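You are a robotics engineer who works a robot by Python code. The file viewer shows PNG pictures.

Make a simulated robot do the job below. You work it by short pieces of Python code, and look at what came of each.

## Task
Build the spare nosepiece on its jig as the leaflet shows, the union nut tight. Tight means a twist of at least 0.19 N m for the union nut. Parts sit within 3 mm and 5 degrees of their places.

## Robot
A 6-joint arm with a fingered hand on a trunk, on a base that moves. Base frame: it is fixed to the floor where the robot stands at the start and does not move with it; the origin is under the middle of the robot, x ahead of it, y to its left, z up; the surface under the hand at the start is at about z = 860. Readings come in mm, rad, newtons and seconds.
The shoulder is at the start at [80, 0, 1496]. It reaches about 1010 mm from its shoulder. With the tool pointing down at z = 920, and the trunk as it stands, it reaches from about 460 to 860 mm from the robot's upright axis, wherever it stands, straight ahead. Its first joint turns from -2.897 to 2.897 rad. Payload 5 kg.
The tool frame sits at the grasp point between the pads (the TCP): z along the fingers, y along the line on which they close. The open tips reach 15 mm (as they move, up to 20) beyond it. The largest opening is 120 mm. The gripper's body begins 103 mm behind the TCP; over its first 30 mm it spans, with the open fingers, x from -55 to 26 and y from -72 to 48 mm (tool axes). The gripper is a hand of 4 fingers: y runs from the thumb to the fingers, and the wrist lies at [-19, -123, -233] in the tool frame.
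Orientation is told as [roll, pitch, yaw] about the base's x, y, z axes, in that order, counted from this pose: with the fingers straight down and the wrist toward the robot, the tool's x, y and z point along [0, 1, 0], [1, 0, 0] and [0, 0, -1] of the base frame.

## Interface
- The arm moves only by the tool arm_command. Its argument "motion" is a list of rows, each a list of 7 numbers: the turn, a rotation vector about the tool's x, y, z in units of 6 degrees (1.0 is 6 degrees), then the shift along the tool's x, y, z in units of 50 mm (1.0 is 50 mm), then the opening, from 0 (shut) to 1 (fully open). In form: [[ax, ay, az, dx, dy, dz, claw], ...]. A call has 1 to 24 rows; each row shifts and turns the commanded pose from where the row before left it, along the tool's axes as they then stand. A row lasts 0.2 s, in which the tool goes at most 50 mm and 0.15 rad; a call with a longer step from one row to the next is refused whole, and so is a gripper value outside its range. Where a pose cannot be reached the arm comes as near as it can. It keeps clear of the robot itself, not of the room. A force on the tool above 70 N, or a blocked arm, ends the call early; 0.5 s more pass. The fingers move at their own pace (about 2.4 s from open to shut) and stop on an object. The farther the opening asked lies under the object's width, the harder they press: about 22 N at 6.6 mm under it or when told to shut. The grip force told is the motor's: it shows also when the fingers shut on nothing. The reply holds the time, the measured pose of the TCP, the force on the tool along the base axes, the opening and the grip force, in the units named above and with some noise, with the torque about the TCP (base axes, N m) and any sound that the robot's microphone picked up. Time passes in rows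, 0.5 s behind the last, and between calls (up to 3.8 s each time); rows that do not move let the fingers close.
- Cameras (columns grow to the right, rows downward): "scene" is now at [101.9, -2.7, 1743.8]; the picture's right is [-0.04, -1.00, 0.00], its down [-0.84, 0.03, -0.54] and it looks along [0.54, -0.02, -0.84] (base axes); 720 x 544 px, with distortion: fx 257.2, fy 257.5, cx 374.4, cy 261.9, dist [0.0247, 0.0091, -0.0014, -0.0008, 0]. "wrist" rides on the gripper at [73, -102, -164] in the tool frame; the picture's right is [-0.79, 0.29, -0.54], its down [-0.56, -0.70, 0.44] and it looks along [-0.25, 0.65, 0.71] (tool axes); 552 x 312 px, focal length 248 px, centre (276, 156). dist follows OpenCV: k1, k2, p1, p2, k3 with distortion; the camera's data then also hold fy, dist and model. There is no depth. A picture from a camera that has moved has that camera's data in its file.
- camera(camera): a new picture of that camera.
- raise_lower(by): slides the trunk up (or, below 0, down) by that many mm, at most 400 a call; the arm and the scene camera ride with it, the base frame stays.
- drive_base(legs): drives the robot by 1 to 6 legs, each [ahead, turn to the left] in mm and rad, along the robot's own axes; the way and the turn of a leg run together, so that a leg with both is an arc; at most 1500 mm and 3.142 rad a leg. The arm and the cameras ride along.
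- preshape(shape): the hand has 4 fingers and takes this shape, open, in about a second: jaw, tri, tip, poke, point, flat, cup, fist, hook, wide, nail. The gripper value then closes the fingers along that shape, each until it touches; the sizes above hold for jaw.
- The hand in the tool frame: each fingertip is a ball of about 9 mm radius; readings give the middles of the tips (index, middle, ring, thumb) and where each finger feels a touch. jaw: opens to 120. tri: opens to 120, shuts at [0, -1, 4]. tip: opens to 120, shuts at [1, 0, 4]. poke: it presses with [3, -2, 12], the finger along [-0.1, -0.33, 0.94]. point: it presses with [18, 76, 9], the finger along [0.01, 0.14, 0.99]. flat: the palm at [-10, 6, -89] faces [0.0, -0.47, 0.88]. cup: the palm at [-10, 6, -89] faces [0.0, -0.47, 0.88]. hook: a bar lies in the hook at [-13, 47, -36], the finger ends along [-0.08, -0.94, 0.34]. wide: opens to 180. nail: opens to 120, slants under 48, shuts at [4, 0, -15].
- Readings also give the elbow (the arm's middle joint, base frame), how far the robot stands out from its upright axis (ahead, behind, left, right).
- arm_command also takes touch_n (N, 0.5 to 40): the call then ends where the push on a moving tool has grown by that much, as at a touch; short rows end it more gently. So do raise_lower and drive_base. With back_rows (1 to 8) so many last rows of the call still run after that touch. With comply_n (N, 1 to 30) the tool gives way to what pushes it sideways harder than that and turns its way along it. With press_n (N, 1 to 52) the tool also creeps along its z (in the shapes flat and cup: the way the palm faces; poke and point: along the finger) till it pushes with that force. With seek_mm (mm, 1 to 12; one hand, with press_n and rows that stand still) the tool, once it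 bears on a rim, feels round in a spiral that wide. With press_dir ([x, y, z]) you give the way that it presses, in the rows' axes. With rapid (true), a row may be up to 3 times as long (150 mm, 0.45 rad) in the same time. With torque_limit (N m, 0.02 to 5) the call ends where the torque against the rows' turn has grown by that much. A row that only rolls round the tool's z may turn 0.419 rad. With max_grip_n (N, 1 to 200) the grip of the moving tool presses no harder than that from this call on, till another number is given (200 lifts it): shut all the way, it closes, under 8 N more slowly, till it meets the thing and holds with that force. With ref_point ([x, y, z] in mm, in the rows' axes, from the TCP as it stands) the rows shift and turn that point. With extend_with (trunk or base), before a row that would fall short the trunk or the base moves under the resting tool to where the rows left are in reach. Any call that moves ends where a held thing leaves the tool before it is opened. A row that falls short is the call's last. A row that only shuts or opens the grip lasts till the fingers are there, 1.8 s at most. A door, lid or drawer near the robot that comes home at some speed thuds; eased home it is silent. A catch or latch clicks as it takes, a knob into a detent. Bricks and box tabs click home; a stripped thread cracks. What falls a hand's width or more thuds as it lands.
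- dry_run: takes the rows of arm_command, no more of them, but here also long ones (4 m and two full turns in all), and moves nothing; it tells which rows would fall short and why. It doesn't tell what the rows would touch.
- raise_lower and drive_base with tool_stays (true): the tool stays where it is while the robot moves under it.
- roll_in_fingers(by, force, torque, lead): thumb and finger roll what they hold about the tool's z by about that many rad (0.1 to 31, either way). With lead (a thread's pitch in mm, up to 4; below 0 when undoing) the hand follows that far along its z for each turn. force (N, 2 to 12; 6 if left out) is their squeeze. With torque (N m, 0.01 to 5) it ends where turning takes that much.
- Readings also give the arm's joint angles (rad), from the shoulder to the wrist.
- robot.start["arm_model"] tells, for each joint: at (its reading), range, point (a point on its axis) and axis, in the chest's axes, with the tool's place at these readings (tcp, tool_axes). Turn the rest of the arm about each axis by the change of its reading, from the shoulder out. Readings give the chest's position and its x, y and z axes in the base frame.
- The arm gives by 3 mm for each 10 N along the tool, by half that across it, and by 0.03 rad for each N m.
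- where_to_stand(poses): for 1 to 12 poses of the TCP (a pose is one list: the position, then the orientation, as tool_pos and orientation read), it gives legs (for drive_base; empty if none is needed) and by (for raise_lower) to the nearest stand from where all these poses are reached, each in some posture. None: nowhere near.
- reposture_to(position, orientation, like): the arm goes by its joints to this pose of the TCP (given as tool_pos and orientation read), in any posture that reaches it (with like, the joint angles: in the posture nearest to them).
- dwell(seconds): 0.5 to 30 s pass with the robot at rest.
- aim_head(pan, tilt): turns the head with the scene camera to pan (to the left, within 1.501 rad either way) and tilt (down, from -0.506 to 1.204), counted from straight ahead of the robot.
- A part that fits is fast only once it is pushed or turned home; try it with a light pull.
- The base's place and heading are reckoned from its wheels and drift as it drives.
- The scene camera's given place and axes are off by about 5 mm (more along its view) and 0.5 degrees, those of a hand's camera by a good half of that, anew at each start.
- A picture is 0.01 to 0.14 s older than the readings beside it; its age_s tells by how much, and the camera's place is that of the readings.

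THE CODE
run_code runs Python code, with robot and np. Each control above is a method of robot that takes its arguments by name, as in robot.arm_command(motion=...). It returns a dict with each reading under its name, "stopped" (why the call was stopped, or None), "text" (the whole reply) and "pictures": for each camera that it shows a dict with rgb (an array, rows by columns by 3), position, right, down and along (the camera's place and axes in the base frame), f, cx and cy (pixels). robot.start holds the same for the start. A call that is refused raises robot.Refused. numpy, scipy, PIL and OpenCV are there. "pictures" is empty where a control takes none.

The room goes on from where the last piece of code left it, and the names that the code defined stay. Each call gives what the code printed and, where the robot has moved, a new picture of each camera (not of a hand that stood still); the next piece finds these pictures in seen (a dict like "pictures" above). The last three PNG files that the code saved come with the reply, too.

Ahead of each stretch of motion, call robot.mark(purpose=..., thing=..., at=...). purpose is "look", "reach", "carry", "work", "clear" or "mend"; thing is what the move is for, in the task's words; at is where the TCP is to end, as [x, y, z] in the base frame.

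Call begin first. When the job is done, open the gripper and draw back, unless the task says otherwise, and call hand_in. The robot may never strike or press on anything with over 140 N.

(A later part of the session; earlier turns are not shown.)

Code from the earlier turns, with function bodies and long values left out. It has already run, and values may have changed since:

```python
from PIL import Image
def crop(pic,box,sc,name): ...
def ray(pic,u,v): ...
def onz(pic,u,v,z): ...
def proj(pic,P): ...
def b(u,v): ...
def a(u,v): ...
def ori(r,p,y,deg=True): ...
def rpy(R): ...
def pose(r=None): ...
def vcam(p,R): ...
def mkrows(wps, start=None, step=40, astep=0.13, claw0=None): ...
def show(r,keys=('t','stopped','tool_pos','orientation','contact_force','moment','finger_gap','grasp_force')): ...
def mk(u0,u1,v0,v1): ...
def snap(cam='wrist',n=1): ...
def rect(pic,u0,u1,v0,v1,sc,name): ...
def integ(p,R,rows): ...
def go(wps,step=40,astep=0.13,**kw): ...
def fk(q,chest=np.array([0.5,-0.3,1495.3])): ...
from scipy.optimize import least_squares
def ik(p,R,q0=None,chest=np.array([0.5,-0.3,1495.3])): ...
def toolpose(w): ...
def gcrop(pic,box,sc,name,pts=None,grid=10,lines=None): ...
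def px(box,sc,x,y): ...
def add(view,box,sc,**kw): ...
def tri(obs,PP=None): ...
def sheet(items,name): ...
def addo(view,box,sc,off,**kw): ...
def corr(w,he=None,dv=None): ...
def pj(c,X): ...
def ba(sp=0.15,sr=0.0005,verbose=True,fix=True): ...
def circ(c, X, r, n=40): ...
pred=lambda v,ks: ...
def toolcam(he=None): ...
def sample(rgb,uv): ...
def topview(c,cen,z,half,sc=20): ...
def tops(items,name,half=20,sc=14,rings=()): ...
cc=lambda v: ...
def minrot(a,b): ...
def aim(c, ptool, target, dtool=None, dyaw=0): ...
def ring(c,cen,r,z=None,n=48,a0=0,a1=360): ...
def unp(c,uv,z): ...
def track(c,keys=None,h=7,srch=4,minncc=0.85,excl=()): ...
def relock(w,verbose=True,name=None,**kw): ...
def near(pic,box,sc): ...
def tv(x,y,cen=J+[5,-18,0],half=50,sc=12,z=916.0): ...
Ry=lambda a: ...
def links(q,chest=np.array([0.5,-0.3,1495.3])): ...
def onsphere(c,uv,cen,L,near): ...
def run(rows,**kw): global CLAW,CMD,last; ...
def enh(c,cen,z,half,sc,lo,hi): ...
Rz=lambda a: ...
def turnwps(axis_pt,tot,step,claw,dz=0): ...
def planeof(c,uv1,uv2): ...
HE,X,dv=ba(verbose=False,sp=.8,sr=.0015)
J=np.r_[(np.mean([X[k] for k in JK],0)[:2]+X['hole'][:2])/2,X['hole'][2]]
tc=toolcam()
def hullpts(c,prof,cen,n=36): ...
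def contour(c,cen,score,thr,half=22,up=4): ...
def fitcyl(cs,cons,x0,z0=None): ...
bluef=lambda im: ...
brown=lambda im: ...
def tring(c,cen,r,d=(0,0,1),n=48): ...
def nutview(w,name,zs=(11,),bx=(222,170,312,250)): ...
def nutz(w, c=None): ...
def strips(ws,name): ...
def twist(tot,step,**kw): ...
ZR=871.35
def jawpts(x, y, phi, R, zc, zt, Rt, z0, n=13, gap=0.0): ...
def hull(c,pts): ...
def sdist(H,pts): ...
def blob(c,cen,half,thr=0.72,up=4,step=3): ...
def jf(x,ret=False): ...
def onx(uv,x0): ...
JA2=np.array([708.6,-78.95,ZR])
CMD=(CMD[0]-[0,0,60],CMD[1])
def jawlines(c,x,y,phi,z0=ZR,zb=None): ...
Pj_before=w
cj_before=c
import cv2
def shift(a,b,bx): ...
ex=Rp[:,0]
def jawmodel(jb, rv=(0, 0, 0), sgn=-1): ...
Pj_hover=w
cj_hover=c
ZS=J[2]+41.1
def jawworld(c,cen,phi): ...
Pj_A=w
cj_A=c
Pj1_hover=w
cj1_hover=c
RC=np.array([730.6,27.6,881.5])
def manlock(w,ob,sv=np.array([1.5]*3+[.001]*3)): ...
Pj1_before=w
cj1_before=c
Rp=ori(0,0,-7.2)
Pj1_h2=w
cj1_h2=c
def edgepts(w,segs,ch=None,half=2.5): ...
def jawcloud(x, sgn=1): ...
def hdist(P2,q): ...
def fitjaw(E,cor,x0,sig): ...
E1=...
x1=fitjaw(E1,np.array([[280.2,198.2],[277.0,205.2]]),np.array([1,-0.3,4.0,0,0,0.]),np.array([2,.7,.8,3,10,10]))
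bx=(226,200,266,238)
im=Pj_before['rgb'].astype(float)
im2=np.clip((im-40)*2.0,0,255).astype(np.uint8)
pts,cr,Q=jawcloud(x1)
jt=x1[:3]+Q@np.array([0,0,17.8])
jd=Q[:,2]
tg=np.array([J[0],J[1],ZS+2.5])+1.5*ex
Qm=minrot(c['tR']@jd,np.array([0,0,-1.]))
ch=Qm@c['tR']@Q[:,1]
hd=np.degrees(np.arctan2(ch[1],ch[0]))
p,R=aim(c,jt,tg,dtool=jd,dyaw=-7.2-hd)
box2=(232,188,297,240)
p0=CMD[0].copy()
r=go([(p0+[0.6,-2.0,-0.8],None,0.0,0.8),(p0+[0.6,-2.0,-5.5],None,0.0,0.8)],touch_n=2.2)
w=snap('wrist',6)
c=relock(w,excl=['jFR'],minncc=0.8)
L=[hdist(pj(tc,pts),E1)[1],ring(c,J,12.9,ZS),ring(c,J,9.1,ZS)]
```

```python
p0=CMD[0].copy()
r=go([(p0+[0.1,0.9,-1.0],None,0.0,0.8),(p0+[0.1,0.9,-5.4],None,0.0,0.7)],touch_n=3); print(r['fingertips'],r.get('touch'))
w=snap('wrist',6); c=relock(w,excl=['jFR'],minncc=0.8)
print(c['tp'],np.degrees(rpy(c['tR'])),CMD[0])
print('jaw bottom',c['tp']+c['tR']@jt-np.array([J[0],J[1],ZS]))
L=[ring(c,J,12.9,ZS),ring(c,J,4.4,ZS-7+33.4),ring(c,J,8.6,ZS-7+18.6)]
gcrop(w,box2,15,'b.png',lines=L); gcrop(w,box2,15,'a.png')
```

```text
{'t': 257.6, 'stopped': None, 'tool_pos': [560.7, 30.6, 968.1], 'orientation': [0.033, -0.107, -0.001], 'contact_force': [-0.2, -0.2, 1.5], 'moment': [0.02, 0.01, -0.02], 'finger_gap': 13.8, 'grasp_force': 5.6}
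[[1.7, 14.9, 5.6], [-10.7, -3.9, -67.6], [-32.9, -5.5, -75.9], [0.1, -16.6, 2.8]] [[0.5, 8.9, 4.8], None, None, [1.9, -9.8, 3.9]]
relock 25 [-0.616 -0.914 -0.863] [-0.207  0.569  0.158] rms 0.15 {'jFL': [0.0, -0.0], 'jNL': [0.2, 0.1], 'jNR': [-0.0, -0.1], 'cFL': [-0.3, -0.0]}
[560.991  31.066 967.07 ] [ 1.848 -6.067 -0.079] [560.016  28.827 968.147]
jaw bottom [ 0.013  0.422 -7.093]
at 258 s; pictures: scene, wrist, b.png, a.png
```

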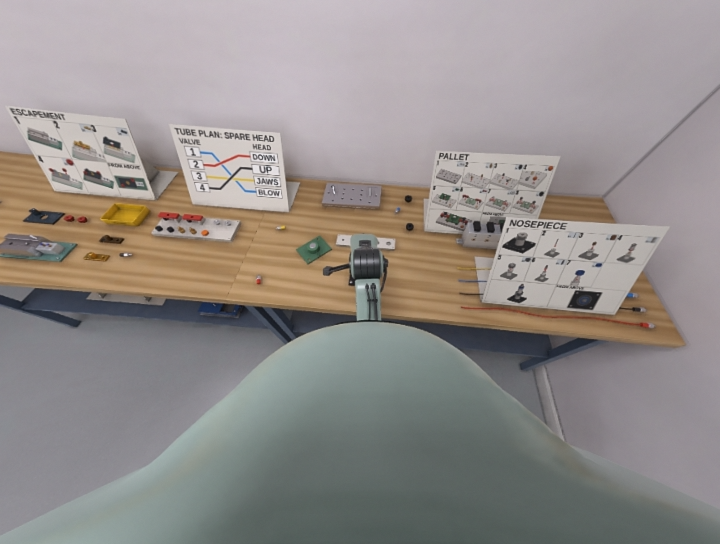

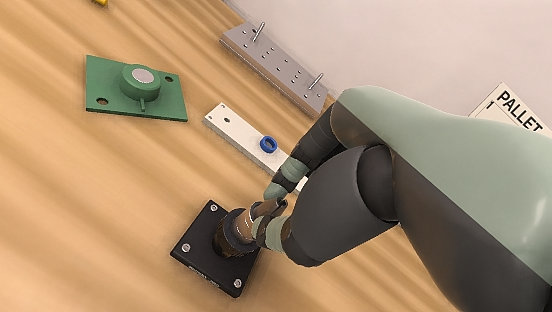

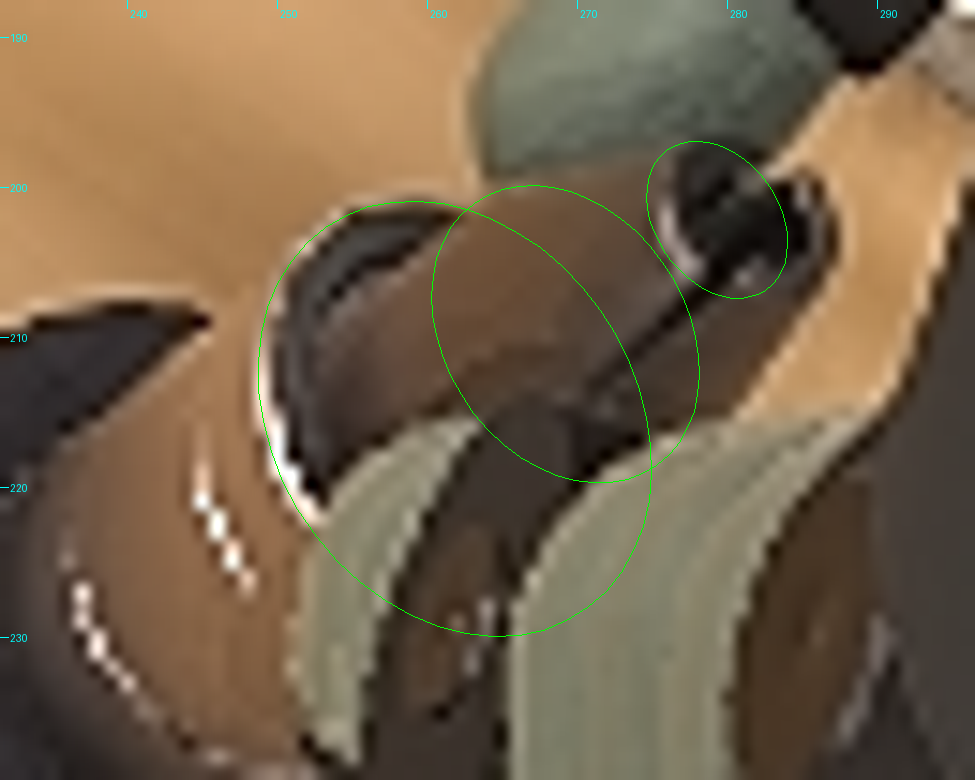

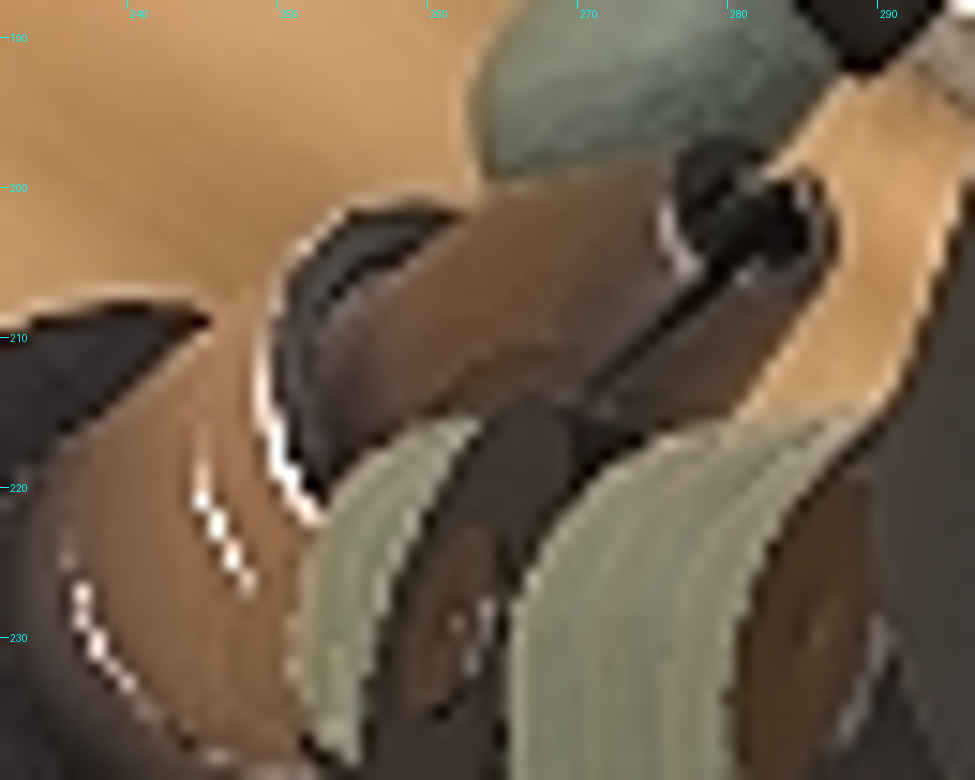

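```python
p0=CMD[0].copy()
robot.mark(purpose='clear',thing='jaw',at=[float(p0[0]),float(p0[1]),float(p0[2]+32)])
r=go([(p0+[0,0,0.3],None,0.1),(p0+[0,0,0.4],None,0.15),(p0+[0,0,0.5],None,0.2),(p0+[0,0,1.0],None,0.22),(p0+[0,0,8],None,0.23,4),(p0+[0,0,32],None,0.25,12)])
w=snap('wrist',6); c=relock(w,excl=['jFR'],minncc=0.8)
print(c['tp'],np.degrees(rpy(c['tR'])),CMD[0])
Pj_B=w; cj_B=c
u=pj(c,np.array([[J[0],J[1],ZS+10]]))[0].astype(int); box2=(u[0]-25,u[1]-22,u[0]+25,u[1]+22)
L=jawworld(c,(J[0],J[1],ZS-7),82.8)+[ring(c,J,12.9,ZS),ring(c,J,4.4,ZS-7+33.4)]
gcrop(w,box2,18,'b.png',lines=L); gcrop(w,box2,18,'a.png')
```

```text
{'t': 260.4, 'stopped': None, 'tool_pos': [561.1, 30.3, 1000.7], 'orientation': [0.033, -0.105, -0.001], 'contact_force': [0.3, -1.0, 0.1], 'moment': [0.02, 0.02, -0.02], 'finger_gap': 30.3, 'grasp_force': 0.1}
relock 25 [ 0.259  0.711 -1.344] [-0.519 -0.033  0.205] rms 0.17 {'jFL': [0.0, -0.1], 'jNL': [-0.1, -0.1], 'jNR': [-0.1, 0.1], 'cFL': [-0.3, -0.2]}
[ 560.836   30.695 1000.168] [ 1.955 -6.114 -0.055] [ 560.016   28.827 1000.147]
at 260 s; pictures: scene, wrist, b.png, a.png
```

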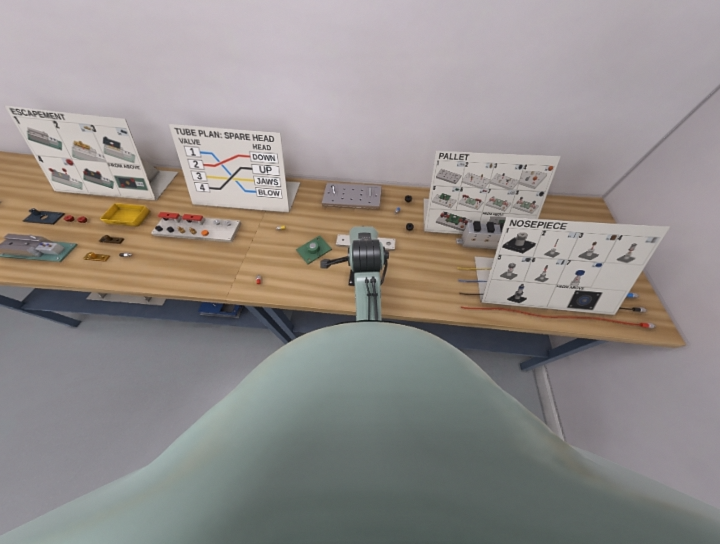

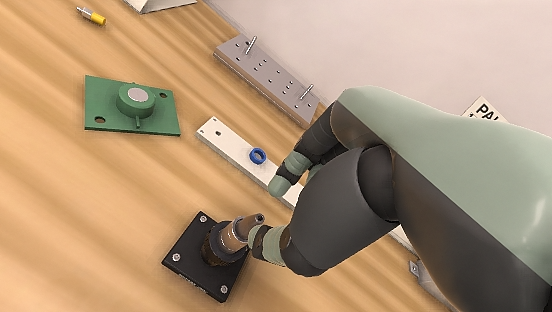

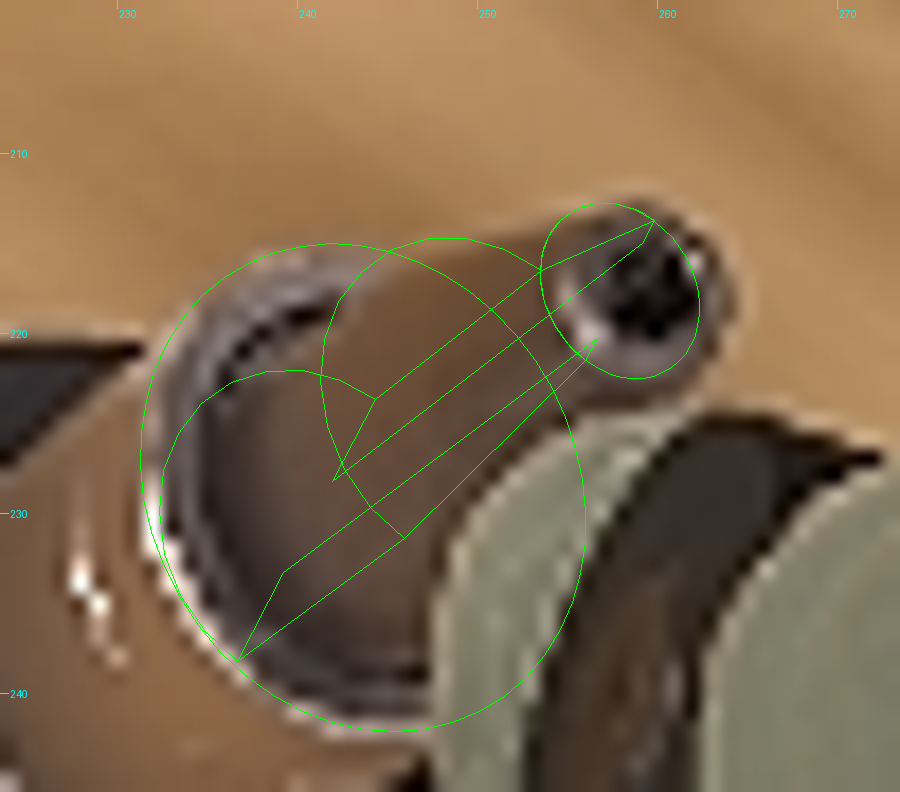

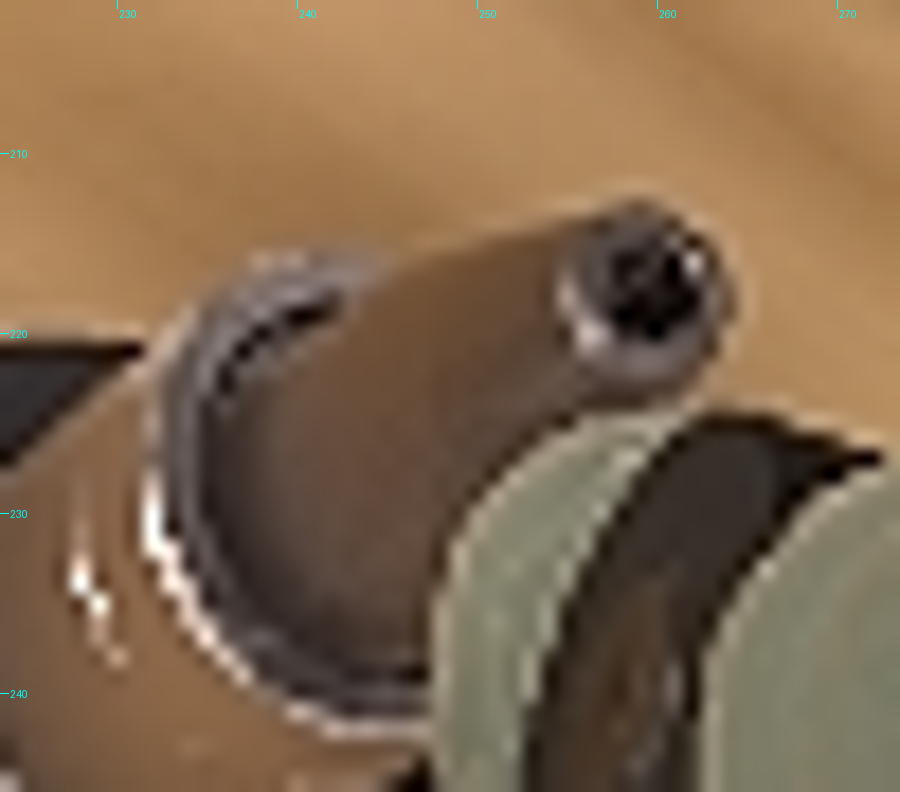

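```python
cj1_hover_m=None
gcrop(Pj1_hover,(240,150,280,175),16,'c.png',pts=pj(cj1_hover,np.array([X['rFR'],X['rcFR']])))
views={'b':(Pj1_before,cj1_before),'B':(Pj_B,cj_B),'A':(Pj_A,cj_A),'h':(Pj_hover,cj_hover),'h2':(Pj1_h2,cj1_h2)}
def bluemask(w,cen,rad):
    im=w['rgb'].astype(float); s=im[...,2]-im[...,0]
    return s
from skimage import measure
```

```text
Traceback (most recent call last):
  File "code147", line 7, in <module>
    from skimage import measure
ModuleNotFoundError: No module named 'skimage'
at 260 s; pictures: c.png
```

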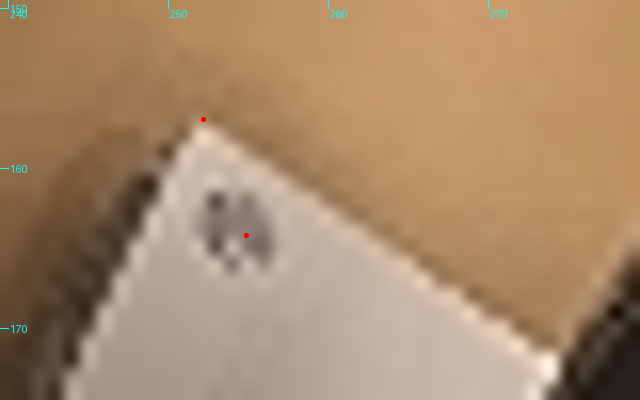

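```python
def outline(w,c,cen,rad=32,sc=8):
    u=pj(c,np.array([cen]))[0]; x0_,y0_=int(u[0]-rad),int(u[1]-rad); im=w['rgb'][y0_:y0_+2*rad,x0_:x0_+2*rad].astype(np.float32)
    s=(im[...,2]-im[...,0]); s=cv2.resize(s,None,fx=sc,fy=sc,interpolation=cv2.INTER_CUBIC)
    bg=np.median(s[s<0]); m=(s>bg+22).astype(np.uint8)
    cs,_=cv2.findContours(m,cv2.RETR_EXTERNAL,cv2.CHAIN_APPROX_NONE); cs=max(cs,key=cv2.contourArea)
    H=cs[::12,0,:].astype(float); return (H+.5)/sc-.5+[x0_,y0_]
OL={k:outline(w_,c_,RC,32 if k=='b' else 18) for k,(w_,c_) in views.items()}
def ringsil(c,x):
    return np.r_[ring(c,(x[0],x[1],x[3]),x[2]),ring(c,(x[0],x[1],x[4]),x[2])]
def res(x): return np.r_[np.concatenate([hdist(ringsil(views[k][1],x),OL[k])[0] for k in views])/.4,(x[4]-ZR)/1.0]
o=least_squares(res,[730.6,27.6,13.5,881.5,ZR],loss='soft_l1'); RX=o.x; print(RX,RX[3]-ZR,RX[4]-ZR)
ims=[]
for k,(w_,c_) in views.items():
    u=pj(c_,np.array([RC]))[0].astype(int); h=28 if k=='b' else 14
    ims.append(gcrop(w_,(u[0]-h,u[1]-h,u[0]+h,u[1]+h),448//(2*h),None,pts=OL[k][::3],lines=[ring(c_,(RX[0],RX[1],RX[3]),RX[2]),ring(c_,(RX[0],RX[1],RX[4]),RX[2]),ring(c_,(RX[0],RX[1],RX[3]),9.1)]))
S=Image.new('RGB',(448*3,448*2))
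for i,im in enumerate(ims): S.paste(im,((i%3)*448,(i//3)*448))
S.save('a.png')
```

```text
[730.957  26.962  13.871 881.    871.193] 9.649976941753948 -0.15657605317869638
at 260 s; pictures: a.png
```

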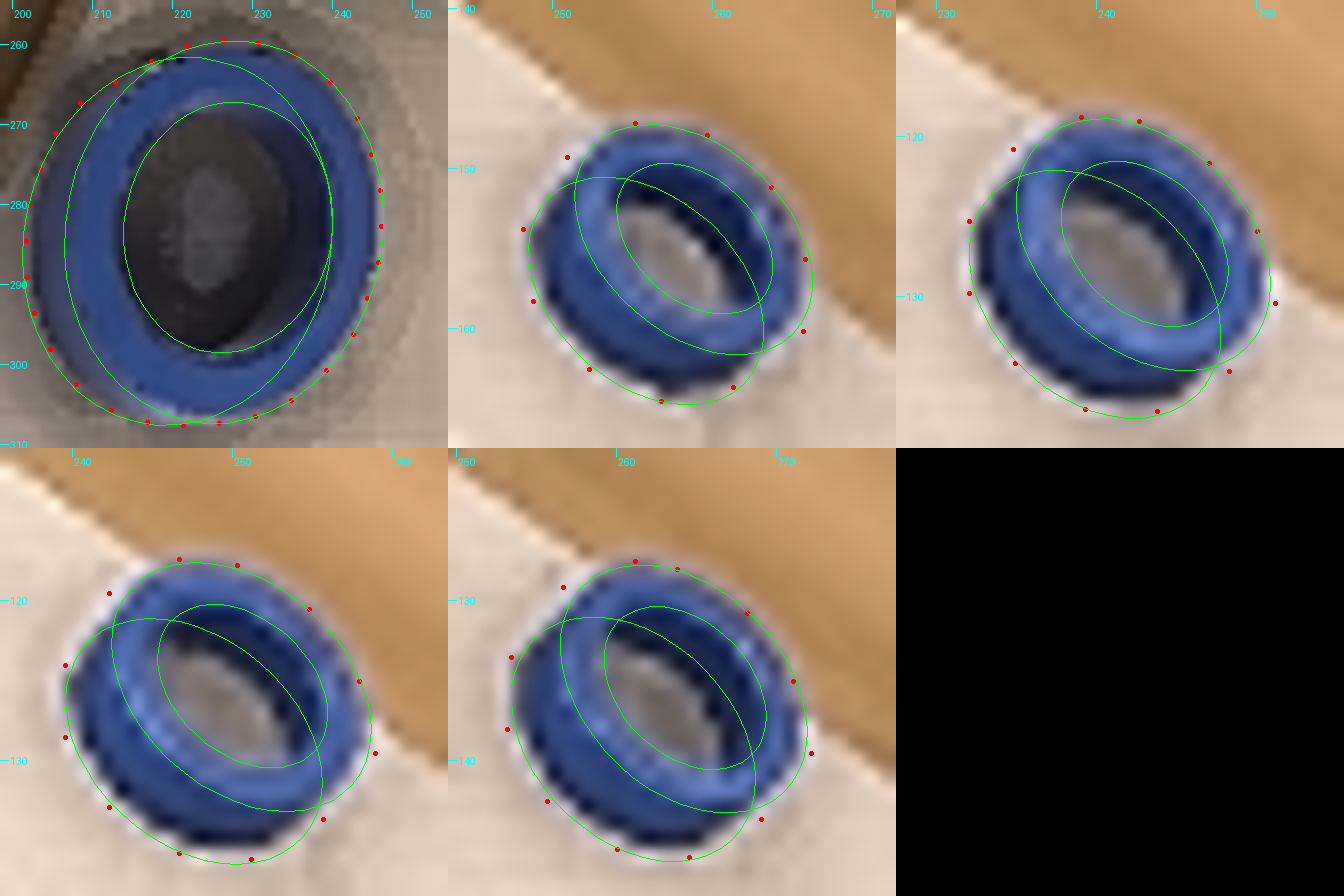

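```python
RC=np.array([730.9,27.1,880.8])
pg=RC+[0,0,0]-Rp@np.array([0.8,-0.5,4.6])
robot.mark(purpose='reach',thing='blue ring',at=[float(x) for x in pg])
r=go([(np.array([600,30,999.]),ori(0.5,-2,-5),0.28,20)])
w=snap('wrist',8); c=relock(w,excl=['jFR'],minncc=0.8)
print(c['tp'],np.degrees(rpy(c['tR'])),CMD[0])
Pj_C=w; cj_C=c
u=pj(c,np.array([[J[0],J[1],ZS+12]]))[0].astype(int); box2=(u[0]-25,u[1]-22,u[0]+25,u[1]+22)
L=jawworld(c,(J[0],J[1],ZS-6),82.8)+[ring(c,J,12.9,ZS),ring(c,J,4.4,ZS-6+33.4)]
gcrop(w,box2,18,'b.png',lines=L); gcrop(w,box2,18,'a.png')
```

```text
{'t': 261.4, 'stopped': None, 'tool_pos': [602.4, 29.9, 999.2], 'orientation': [0.011, -0.035, -0.098], 'contact_force': [-0.1, 0.2, 0.2], 'moment': [-0.01, -0.04, -0.02], 'finger_gap': 34.0, 'grasp_force': 0.0}
relock 24 [ 1.417 -0.021 -0.654] [-0.363 -0.179 -0.743] rms 0.22 {'jFL': [-0.1, 0.1], 'jNL': [0.0, -0.1], 'cFL': [-0.2, -0.4], 'gc': [-0.7, 0.1]}
[601.749  31.079 998.495] [ 0.654 -2.003 -5.452] [600.  30. 999.]
at 261 s; pictures: scene, wrist, b.png, a.png
```

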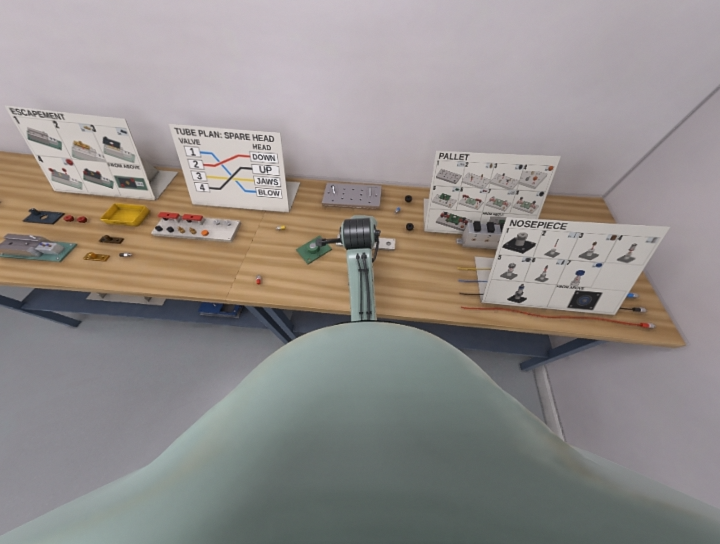

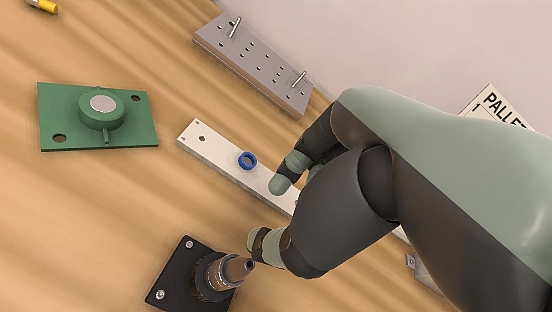

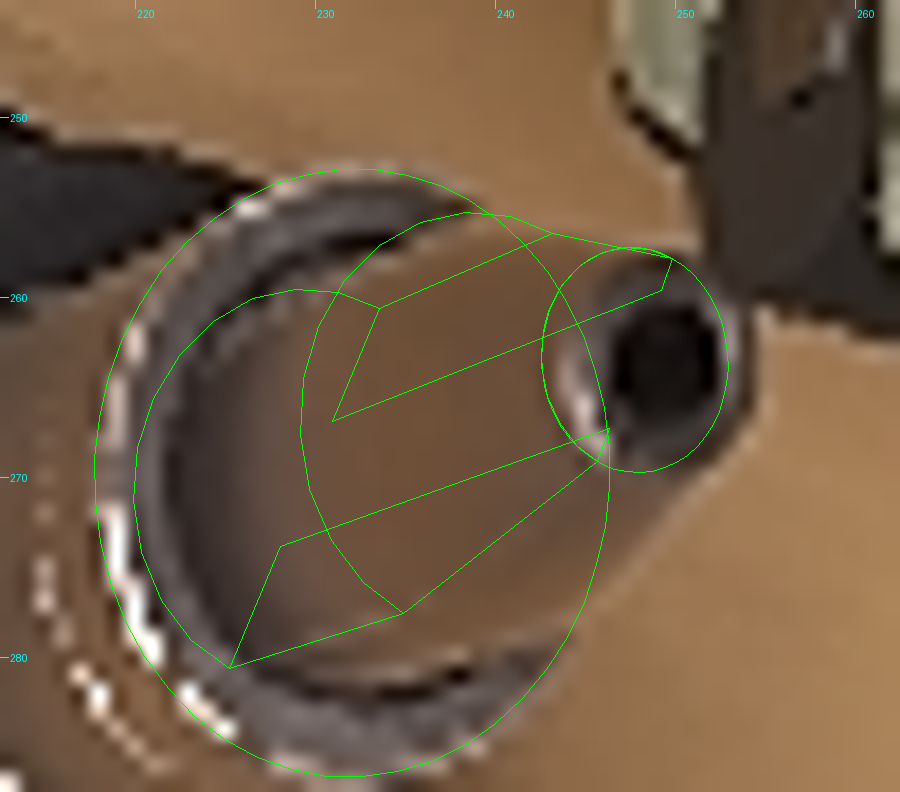

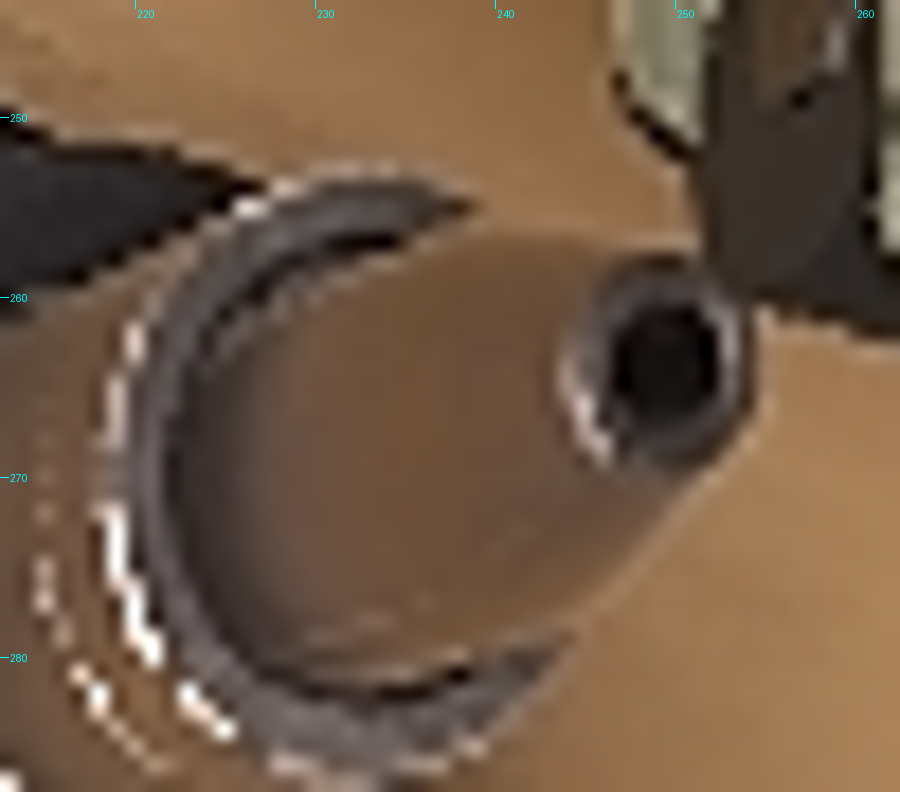

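```python
ps=[robot.camera(camera='wrist')['pictures']['wrist'] for _ in range(24)]
F=np.mean([q['rgb'].astype(float) for q in ps],0); Fc=F.copy()
from scipy.ndimage import gaussian_filter
g=F.mean(2); hp=g-gaussian_filter(g,1.5)
im=np.clip(128+hp*22,0,255).astype(np.uint8); im=np.stack([im]*3,-1)
bx=(220,250,258,288)
gcrop(im,bx,24,'a.png')
Ec=edgepts(dict(rgb=F),[((229,260.3),(235,257.5),4),((241,256.3),(247,257),4),((252,267.8),(245,276),5),((238,280),(231,281.2),4),((254.3,262),(254.3,265),2)],half=1.3)
gcrop(F.astype(np.uint8),bx,24,'b.png',pts=Ec)
```

```text
at 261 s; pictures: a.png, b.png
```

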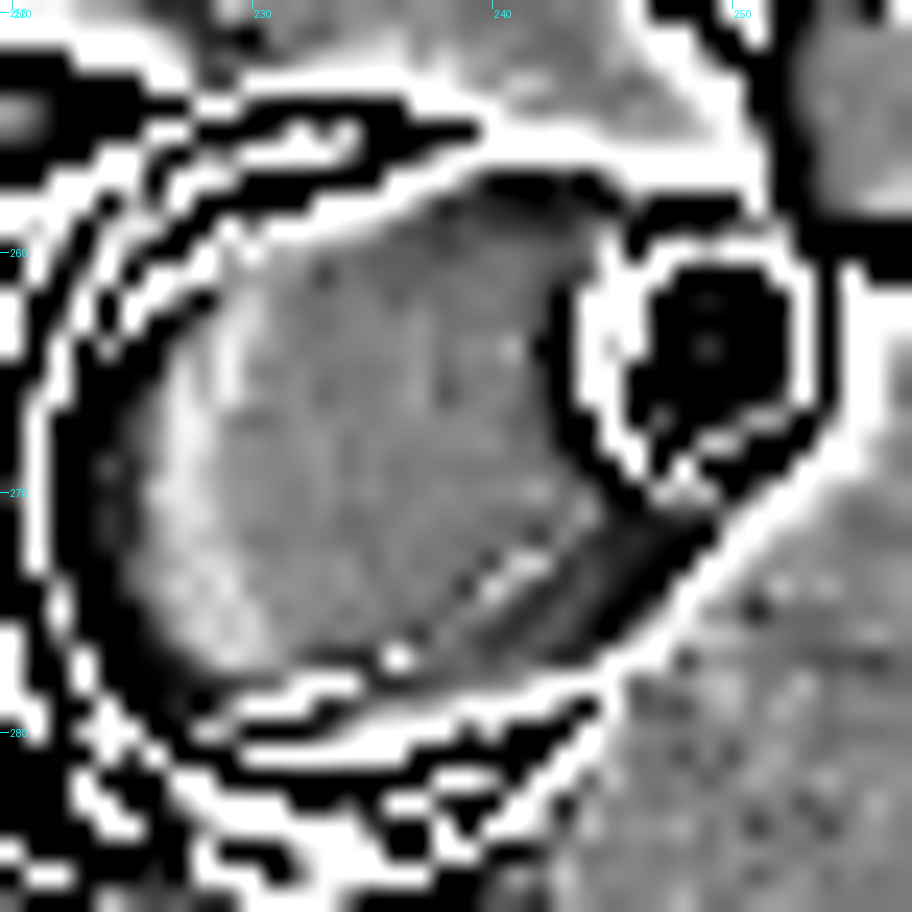

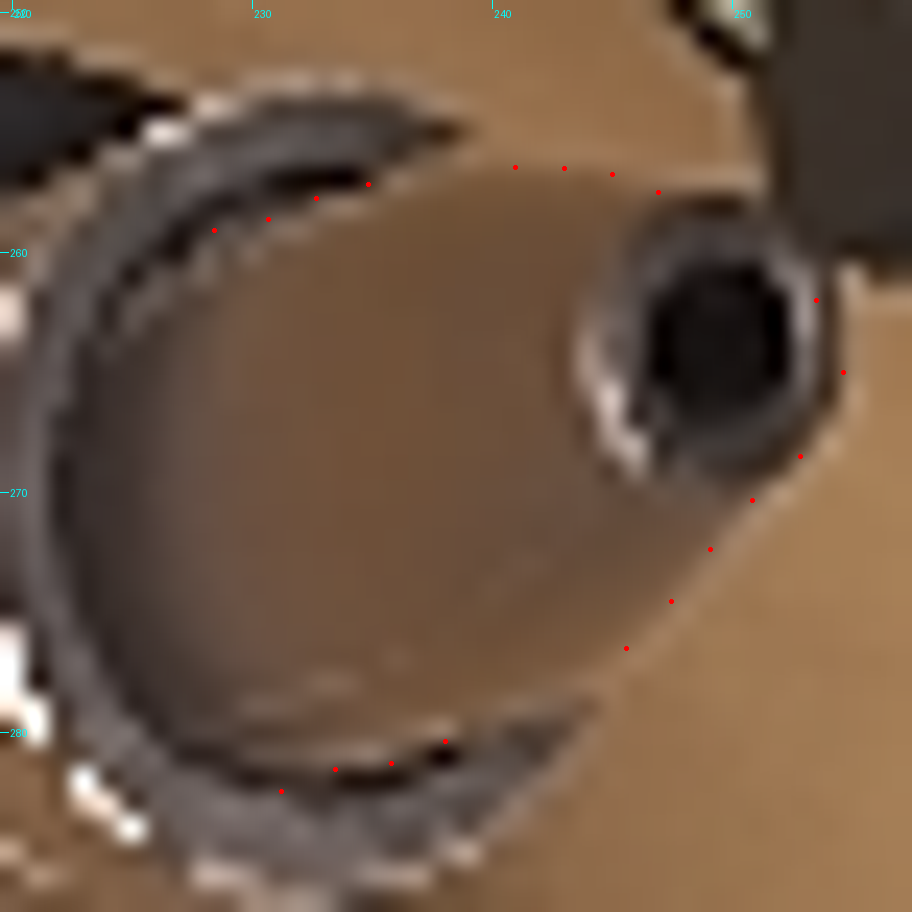

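```python
def res(x): return np.r_[pj(cj_C,np.array([x]))[0]-[249.4,263.9],pj(cj_B,np.array([x]))[0]-[259.3,217.6]]
o=least_squares(res,[J[0],J[1],ZS+27]); TOP=o.x; print('top',TOP-[J[0],J[1],ZS],res(TOP))
Es=np.r_[Ec[2:13],Ec[13:16]]
def cone(x): return np.r_[ring(c,(x[0],x[1],ZS-1),x[2]),ring(c,(x[0],x[1],x[3]),x[2]),ring(c,(x[0],x[1],x[4]),x[5])]
x00=np.array([J[0],J[1],8.6,ZS+12.6,TOP[2],4.4])
o=least_squares(lambda x:np.r_[hdist(cone(x),Es)[0]/.25,(pj(c,np.array([[x[0],x[1],x[4]]]))[0]-[249.4,263.9])/.25,(x-x00)/[1,1,.2,1,1,.3]],x00,loss='soft_l1'); CX=o.x
print(CX-[J[0],J[1],0,ZS,ZS,0])
def surf(x,ang,z):
    r_=x[2] if z<x[3] else x[2]+(x[5]-x[2])*(z-x[3])/(x[4]-x[3])
    return np.array([x[0]+r_*np.cos(np.radians(ang)),x[1]+r_*np.sin(np.radians(ang)),z])
for q in[(230.5,279),(233.2,278),(236,277),(240,274),(241.5,273),(243.8,270.8)]:
    o=least_squares(lambda a:pj(c,np.array([surf(CX,a[0],a[1])]))[0]-q,[172,ZS+12]); print(q,round(o.x[0]-180,1),round(o.x[1]-ZS,1))
L=[hdist(cone(CX),Es)[1]]+[pj(c,np.array([surf(CX,a,z) for z in np.linspace(ZS,CX[4],20)])) for a in(162.8,172.8,182.8)]
gcrop(im,bx,24,'a.png',lines=L)
```

```text
top [-0.057 -0.983 27.694] [-0.304 -0.025  0.347  0.042]
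[-0.416 -0.507  8.71  11.73  29.002  4.29 ]
(230.5, 279) -13.9 5.7
(233.2, 278) -14.7 11.0
(236, 277) -10.9 14.3
(240, 274) -11.9 20.0
(241.5, 273) -11.6 22.0
(243.8, 270.8) -15.9 25.6
at 261 s; pictures: a.png
```

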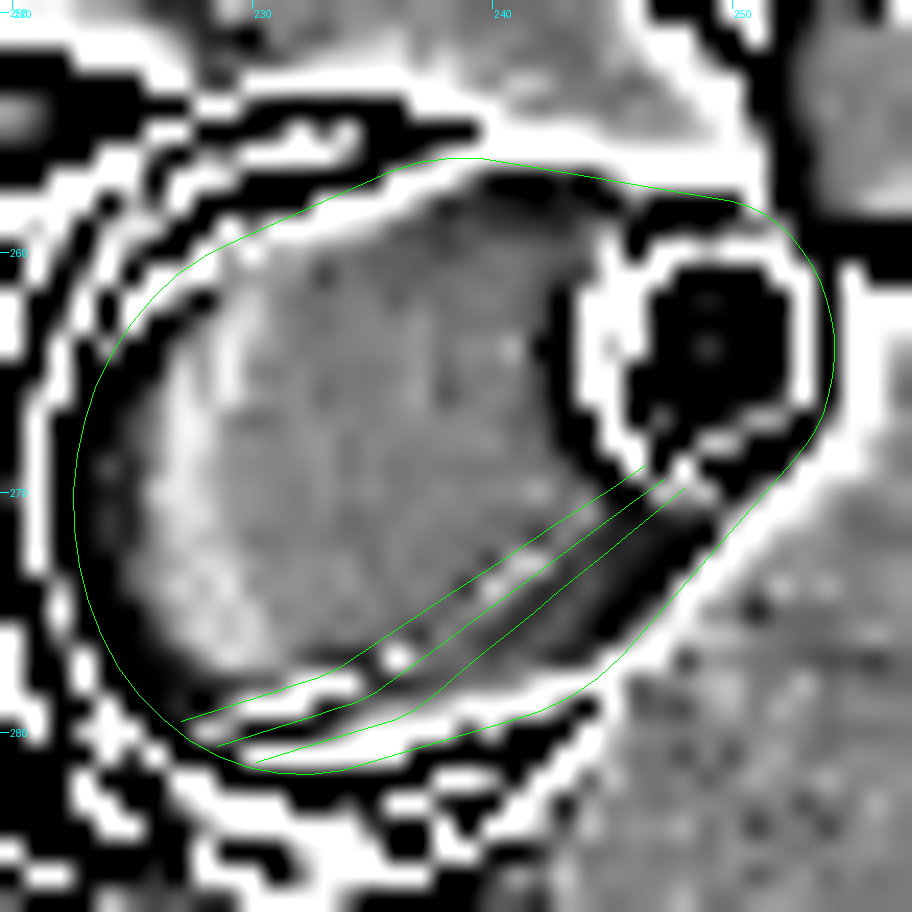

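```python
R30=ori(0,0,30)
r=go([(np.array([628,27,992.]),ori(0,0,12),0.3,20),(np.array([660,22,950.]),R30,0.3,20)])
w=snap('wrist',8); c=relock(w,excl=['jFR'],minncc=0.8)
print(c['tp'],np.degrees(rpy(c['tR'])),CMD[0],c['position']-[J[0],J[1],ZS])
Pj_D=w; cj_D=c
u=pj(c,np.array([[J[0],J[1],ZS+14]]))[0].astype(int); box2=(u[0]-35,u[1]-35,u[0]+35,u[1]+35)
ps=[robot.camera(camera='wrist')['pictures']['wrist'] for _ in range(24)]
F=np.mean([q['rgb'].astype(float) for q in ps],0); Fd=F.copy()
g=F.mean(2); hp=g-gaussian_filter(g,1.5)
im=np.clip(128+hp*18,0,255).astype(np.uint8); im=np.stack([im]*3,-1)
gcrop(im,box2,14,'b.png'); gcrop(F.astype(np.uint8),box2,14,'a.png')
```

```text
{'t': 263.1, 'stopped': None, 'tool_pos': [660.2, 23.0, 949.7], 'orientation': [0.003, 0.002, 0.513], 'contact_force': [-0.3, -0.3, 0.1], 'moment': [0.01, 0.01, -0.01], 'finger_gap': 36.3, 'grasp_force': 0.0}
relock 18 [ 0.381 -0.329 -0.466] [0.071 0.561 0.029] rms 0.28 {'jFL': [0.0, 0.3], 'jNL': [-0.1, -0.0], 'cFL': [0.4, -0.3], 'g3': [-1.1, -0.3]}
[659.71   23.425 949.92 ] [ 0.229  0.116 29.522] [660.  22. 950.] [-24.077   5.471 161.975]
at 263 s; pictures: scene, wrist, b.png, a.png
```

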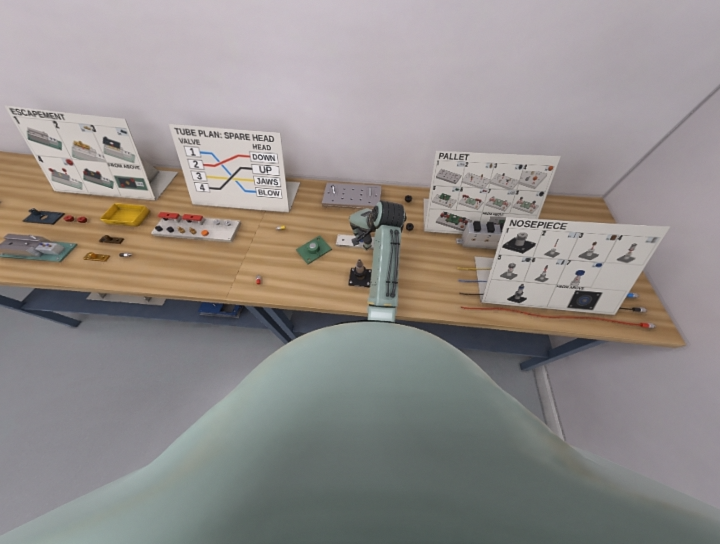

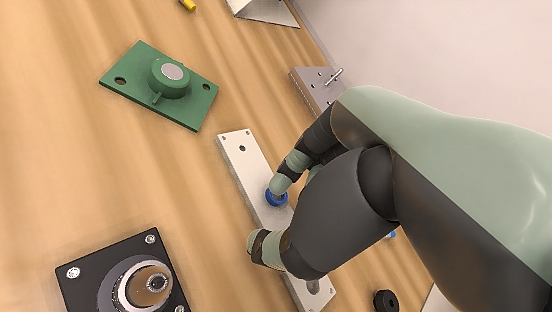

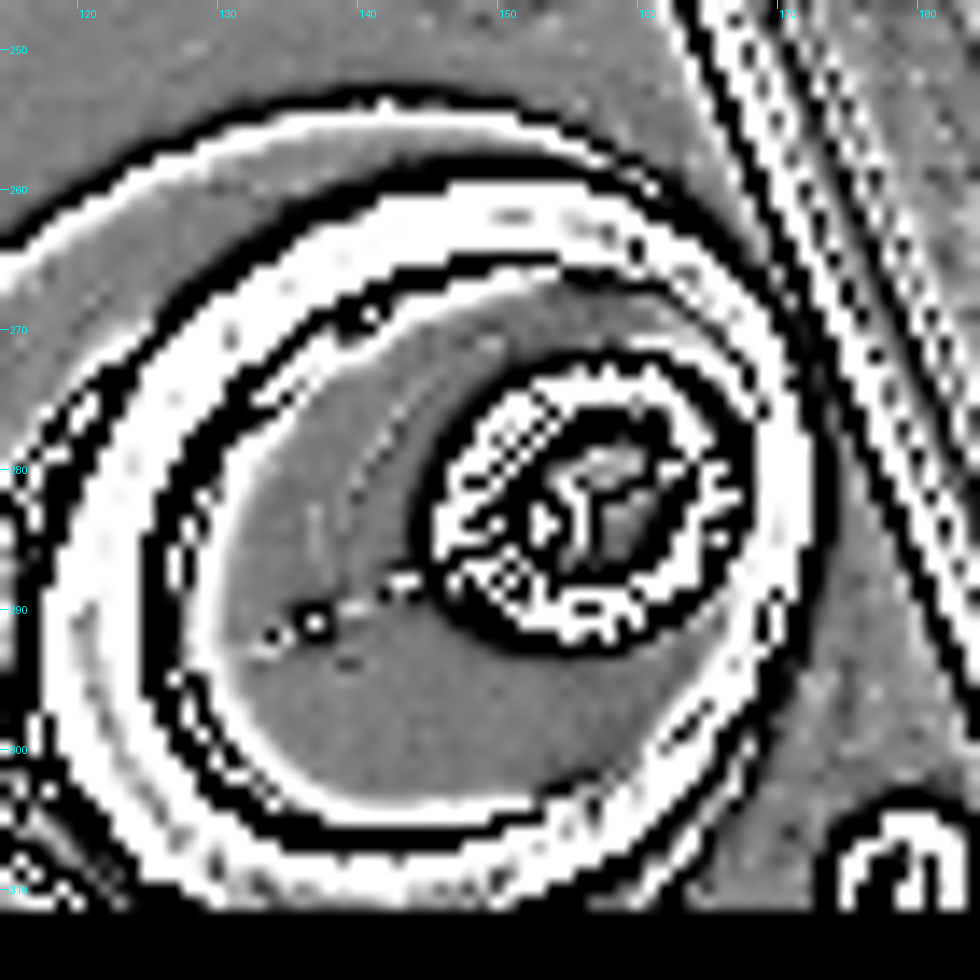

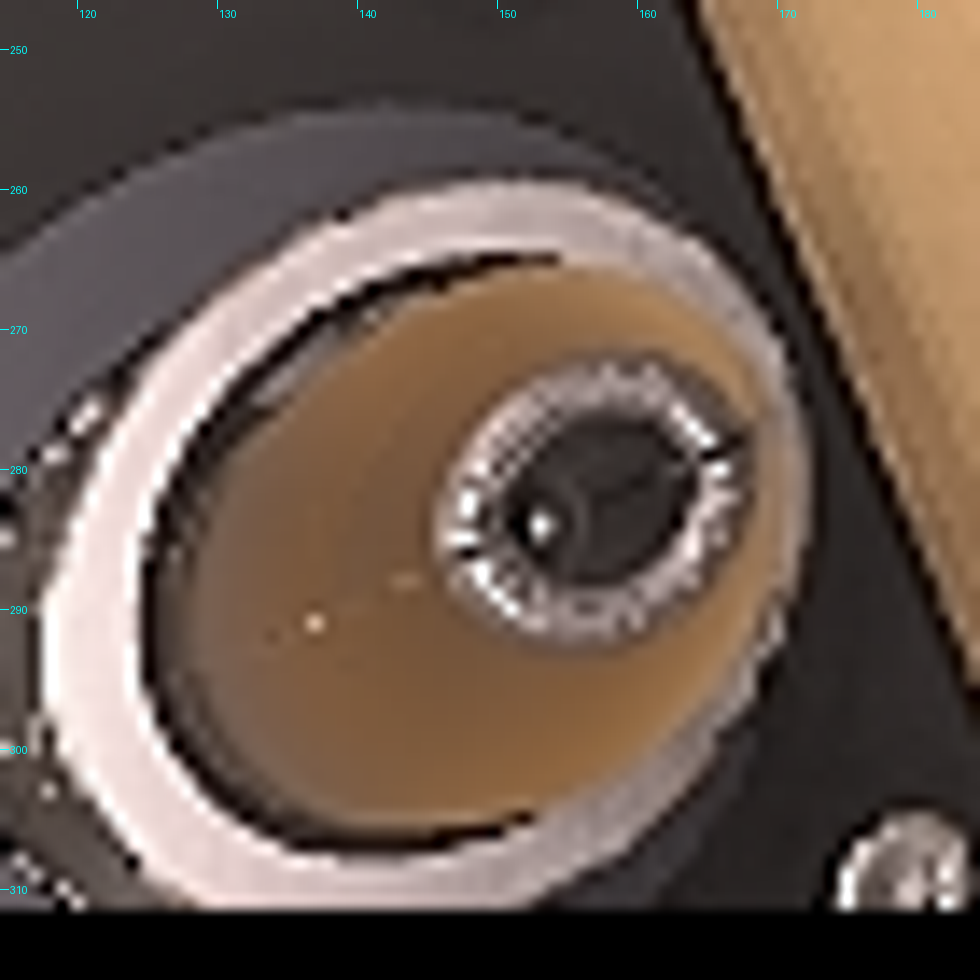

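```python
ZT=ZS+28
a=unp(c,np.array([[147.7,286.0],[165.7,278.8]]),ZT); print(a-[J[0],J[1],0]); d=a[1]-a[0]; print('top notches heading',np.degrees(np.arctan2(d[1],d[0])))
# three-view top centre
def res(x): return np.r_[pj(cj_C,np.array([x]))[0]-[249.4,263.9],pj(cj_B,np.array([x]))[0]-[259.3,217.6],pj(cj_D,np.array([x]))[0]-[156.8,282.2]]
o=least_squares(res,[J[0],J[1],ZS+27]); TOP=o.x; print('top',TOP-[J[0],J[1],ZS],res(TOP))
Ed=edgepts(dict(rgb=F),[((133,276),(142,269.5),5),((146,267.7),(152,266),3),((136,303.5),(150,304.6),6),((158,265.8),(166,271),4),((156,303),(164,294),4)],half=1.3)
x00=np.array([J[0],J[1],8.6,ZS+12,TOP[2],4.4])
o=least_squares(lambda x:np.r_[hdist(cone(x),Ed)[0]/.25,(x-x00)/[1,1,.3,1,1,.3]],x00,loss='soft_l1'); CX=o.x; print(CX-[J[0],J[1],0,ZS,ZS,0])
for q in[(143.3,288),(139.8,290),(137,291),(134,292),(133,293.2)]:
    o=least_squares(lambda a:pj(c,np.array([surf(CX,a[0],a[1])]))[0]-q,[172,ZS+14]); print(q,round(o.x[0]-180,1),round(o.x[1]-ZS,1))
L=[hdist(cone(CX),Es)[1],ring(c,J,12.9,ZS)]+[pj(c,np.array([surf(CX,a,z) for z in np.linspace(ZS,CX[4],20)]+[surf(CX,a+180,CX[4])])) for a in(167.8,172.8,177.8)]
gcrop(F.astype(np.uint8),box2,14,'a.png',lines=L,pts=Ed)
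for a_,b_ in(('jNL','jFL'),('jNR','jFR')): d=X[b_]-X[a_]; print(np.degrees(np.arctan2(d[1],d[0])),np.linalg.norm(d))
```

```text
[[ -3.803   0.113 980.255]
 [  3.486  -1.974 980.255]]
top notches heading -15.975210640816048
top [-0.157 -0.87  27.915] [-0.328  0.008  0.336 -0.021  0.014  0.021]
[ 0.184 -0.823  8.886 11.615 27.915  4.4  ]
(143.3, 288) -13.0 24.4
(139.8, 290) -11.4 20.8
(137, 291) -12.3 18.0
(134, 292) -13.3 14.9
(133, 293.2) -11.2 13.7
-7.6839476477843105 52.02528672210086
-7.665416535780462 52.11157330703531
at 263 s; pictures: a.png
```

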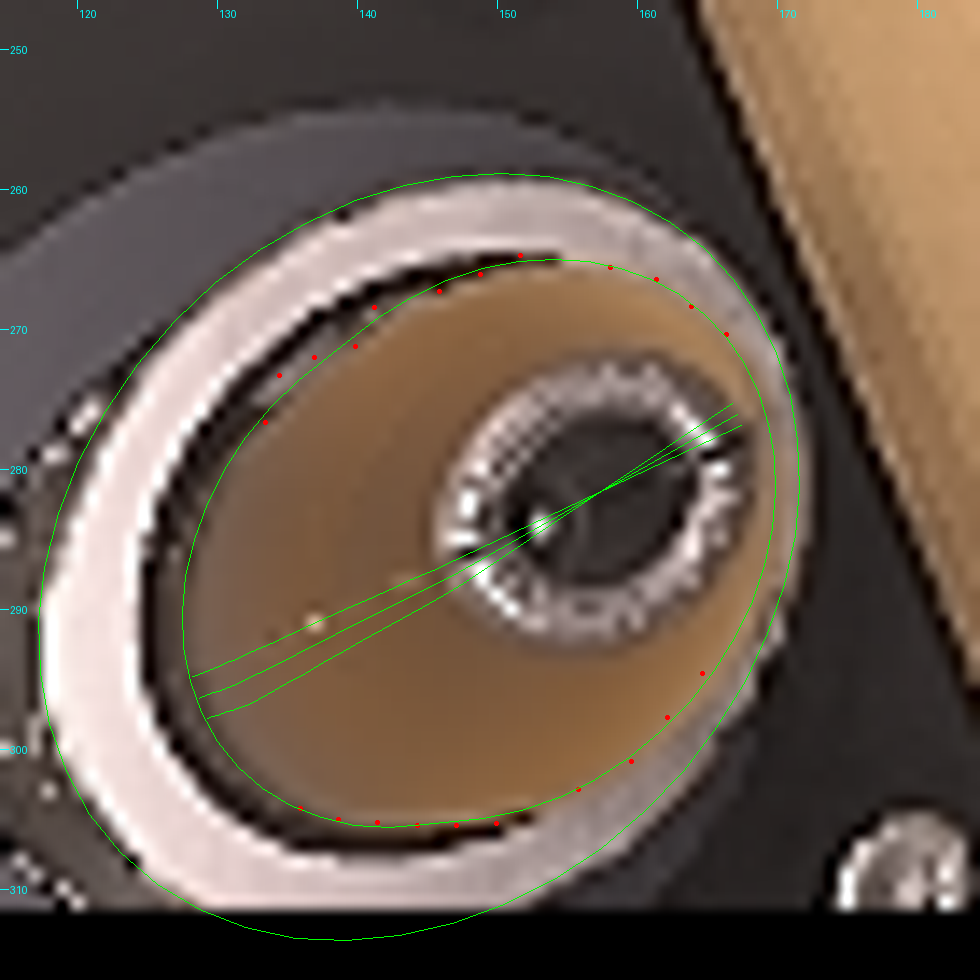

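```python
def seamfit(c,pp):
    A=np.array([unp(c,np.array([q[:2]]),ZS+q[2])[0] for q in pp]); k=np.polyfit(A[:,0]-J[0],A[:,1]-J[1],1)
    print('seam heading',np.degrees(np.arctan(k[0])).round(1),'offset',k[1].round(2),(np.polyval(k,A[:,0]-J[0])-A[:,1]+J[1]).round(2))
seamfit(c,[(143.3,288,24.4),(139.8,290,20.8),(137,291,18),(134,292,14.9),(133,293.2,13.7),(147.7,286,28),(165.7,278.8,28)])
R70=ori(0,0,70)
ptp=np.array([0.8,-0.6,4.6])
pc=np.array([J[0]-0.1,J[1]-0.6,ZS+11.3])-R70@ptp
ph=pc+[0,0,27]
wps=[(np.array([640,24,980.]),ori(0,0,40),0.28,20),(np.array([595,28,1004.]),ori(0,0,62),0.26,20),(ph+[6,0,6],R70,0.25,16),(ph,R70,0.25,6)]
rows=mkrows(wps,start=CMD); print(len(rows),pc)
print(robot.dry_run(motion=rows+mkrows([(pc,R70,0.25),(pc,ori(0,0,78),0.25)],start=(ph,R70)))['text'])
```

```text
seam heading -14.2 offset -1.01 [-0.12  0.09  0.01 -0.11  0.22 -0.17  0.08]
9 [561.793  31.064 968.155]
every row is in reach
fingertips at the last pose, as now bent (base frame): [[567.0, 59.0, 962.0], [572.0, 26.0, 1023.0], [593.0, 18.0, 1033.0], [556.0, 5.0, 964.0]]
at 263 s; pictures: scene, wrist
```

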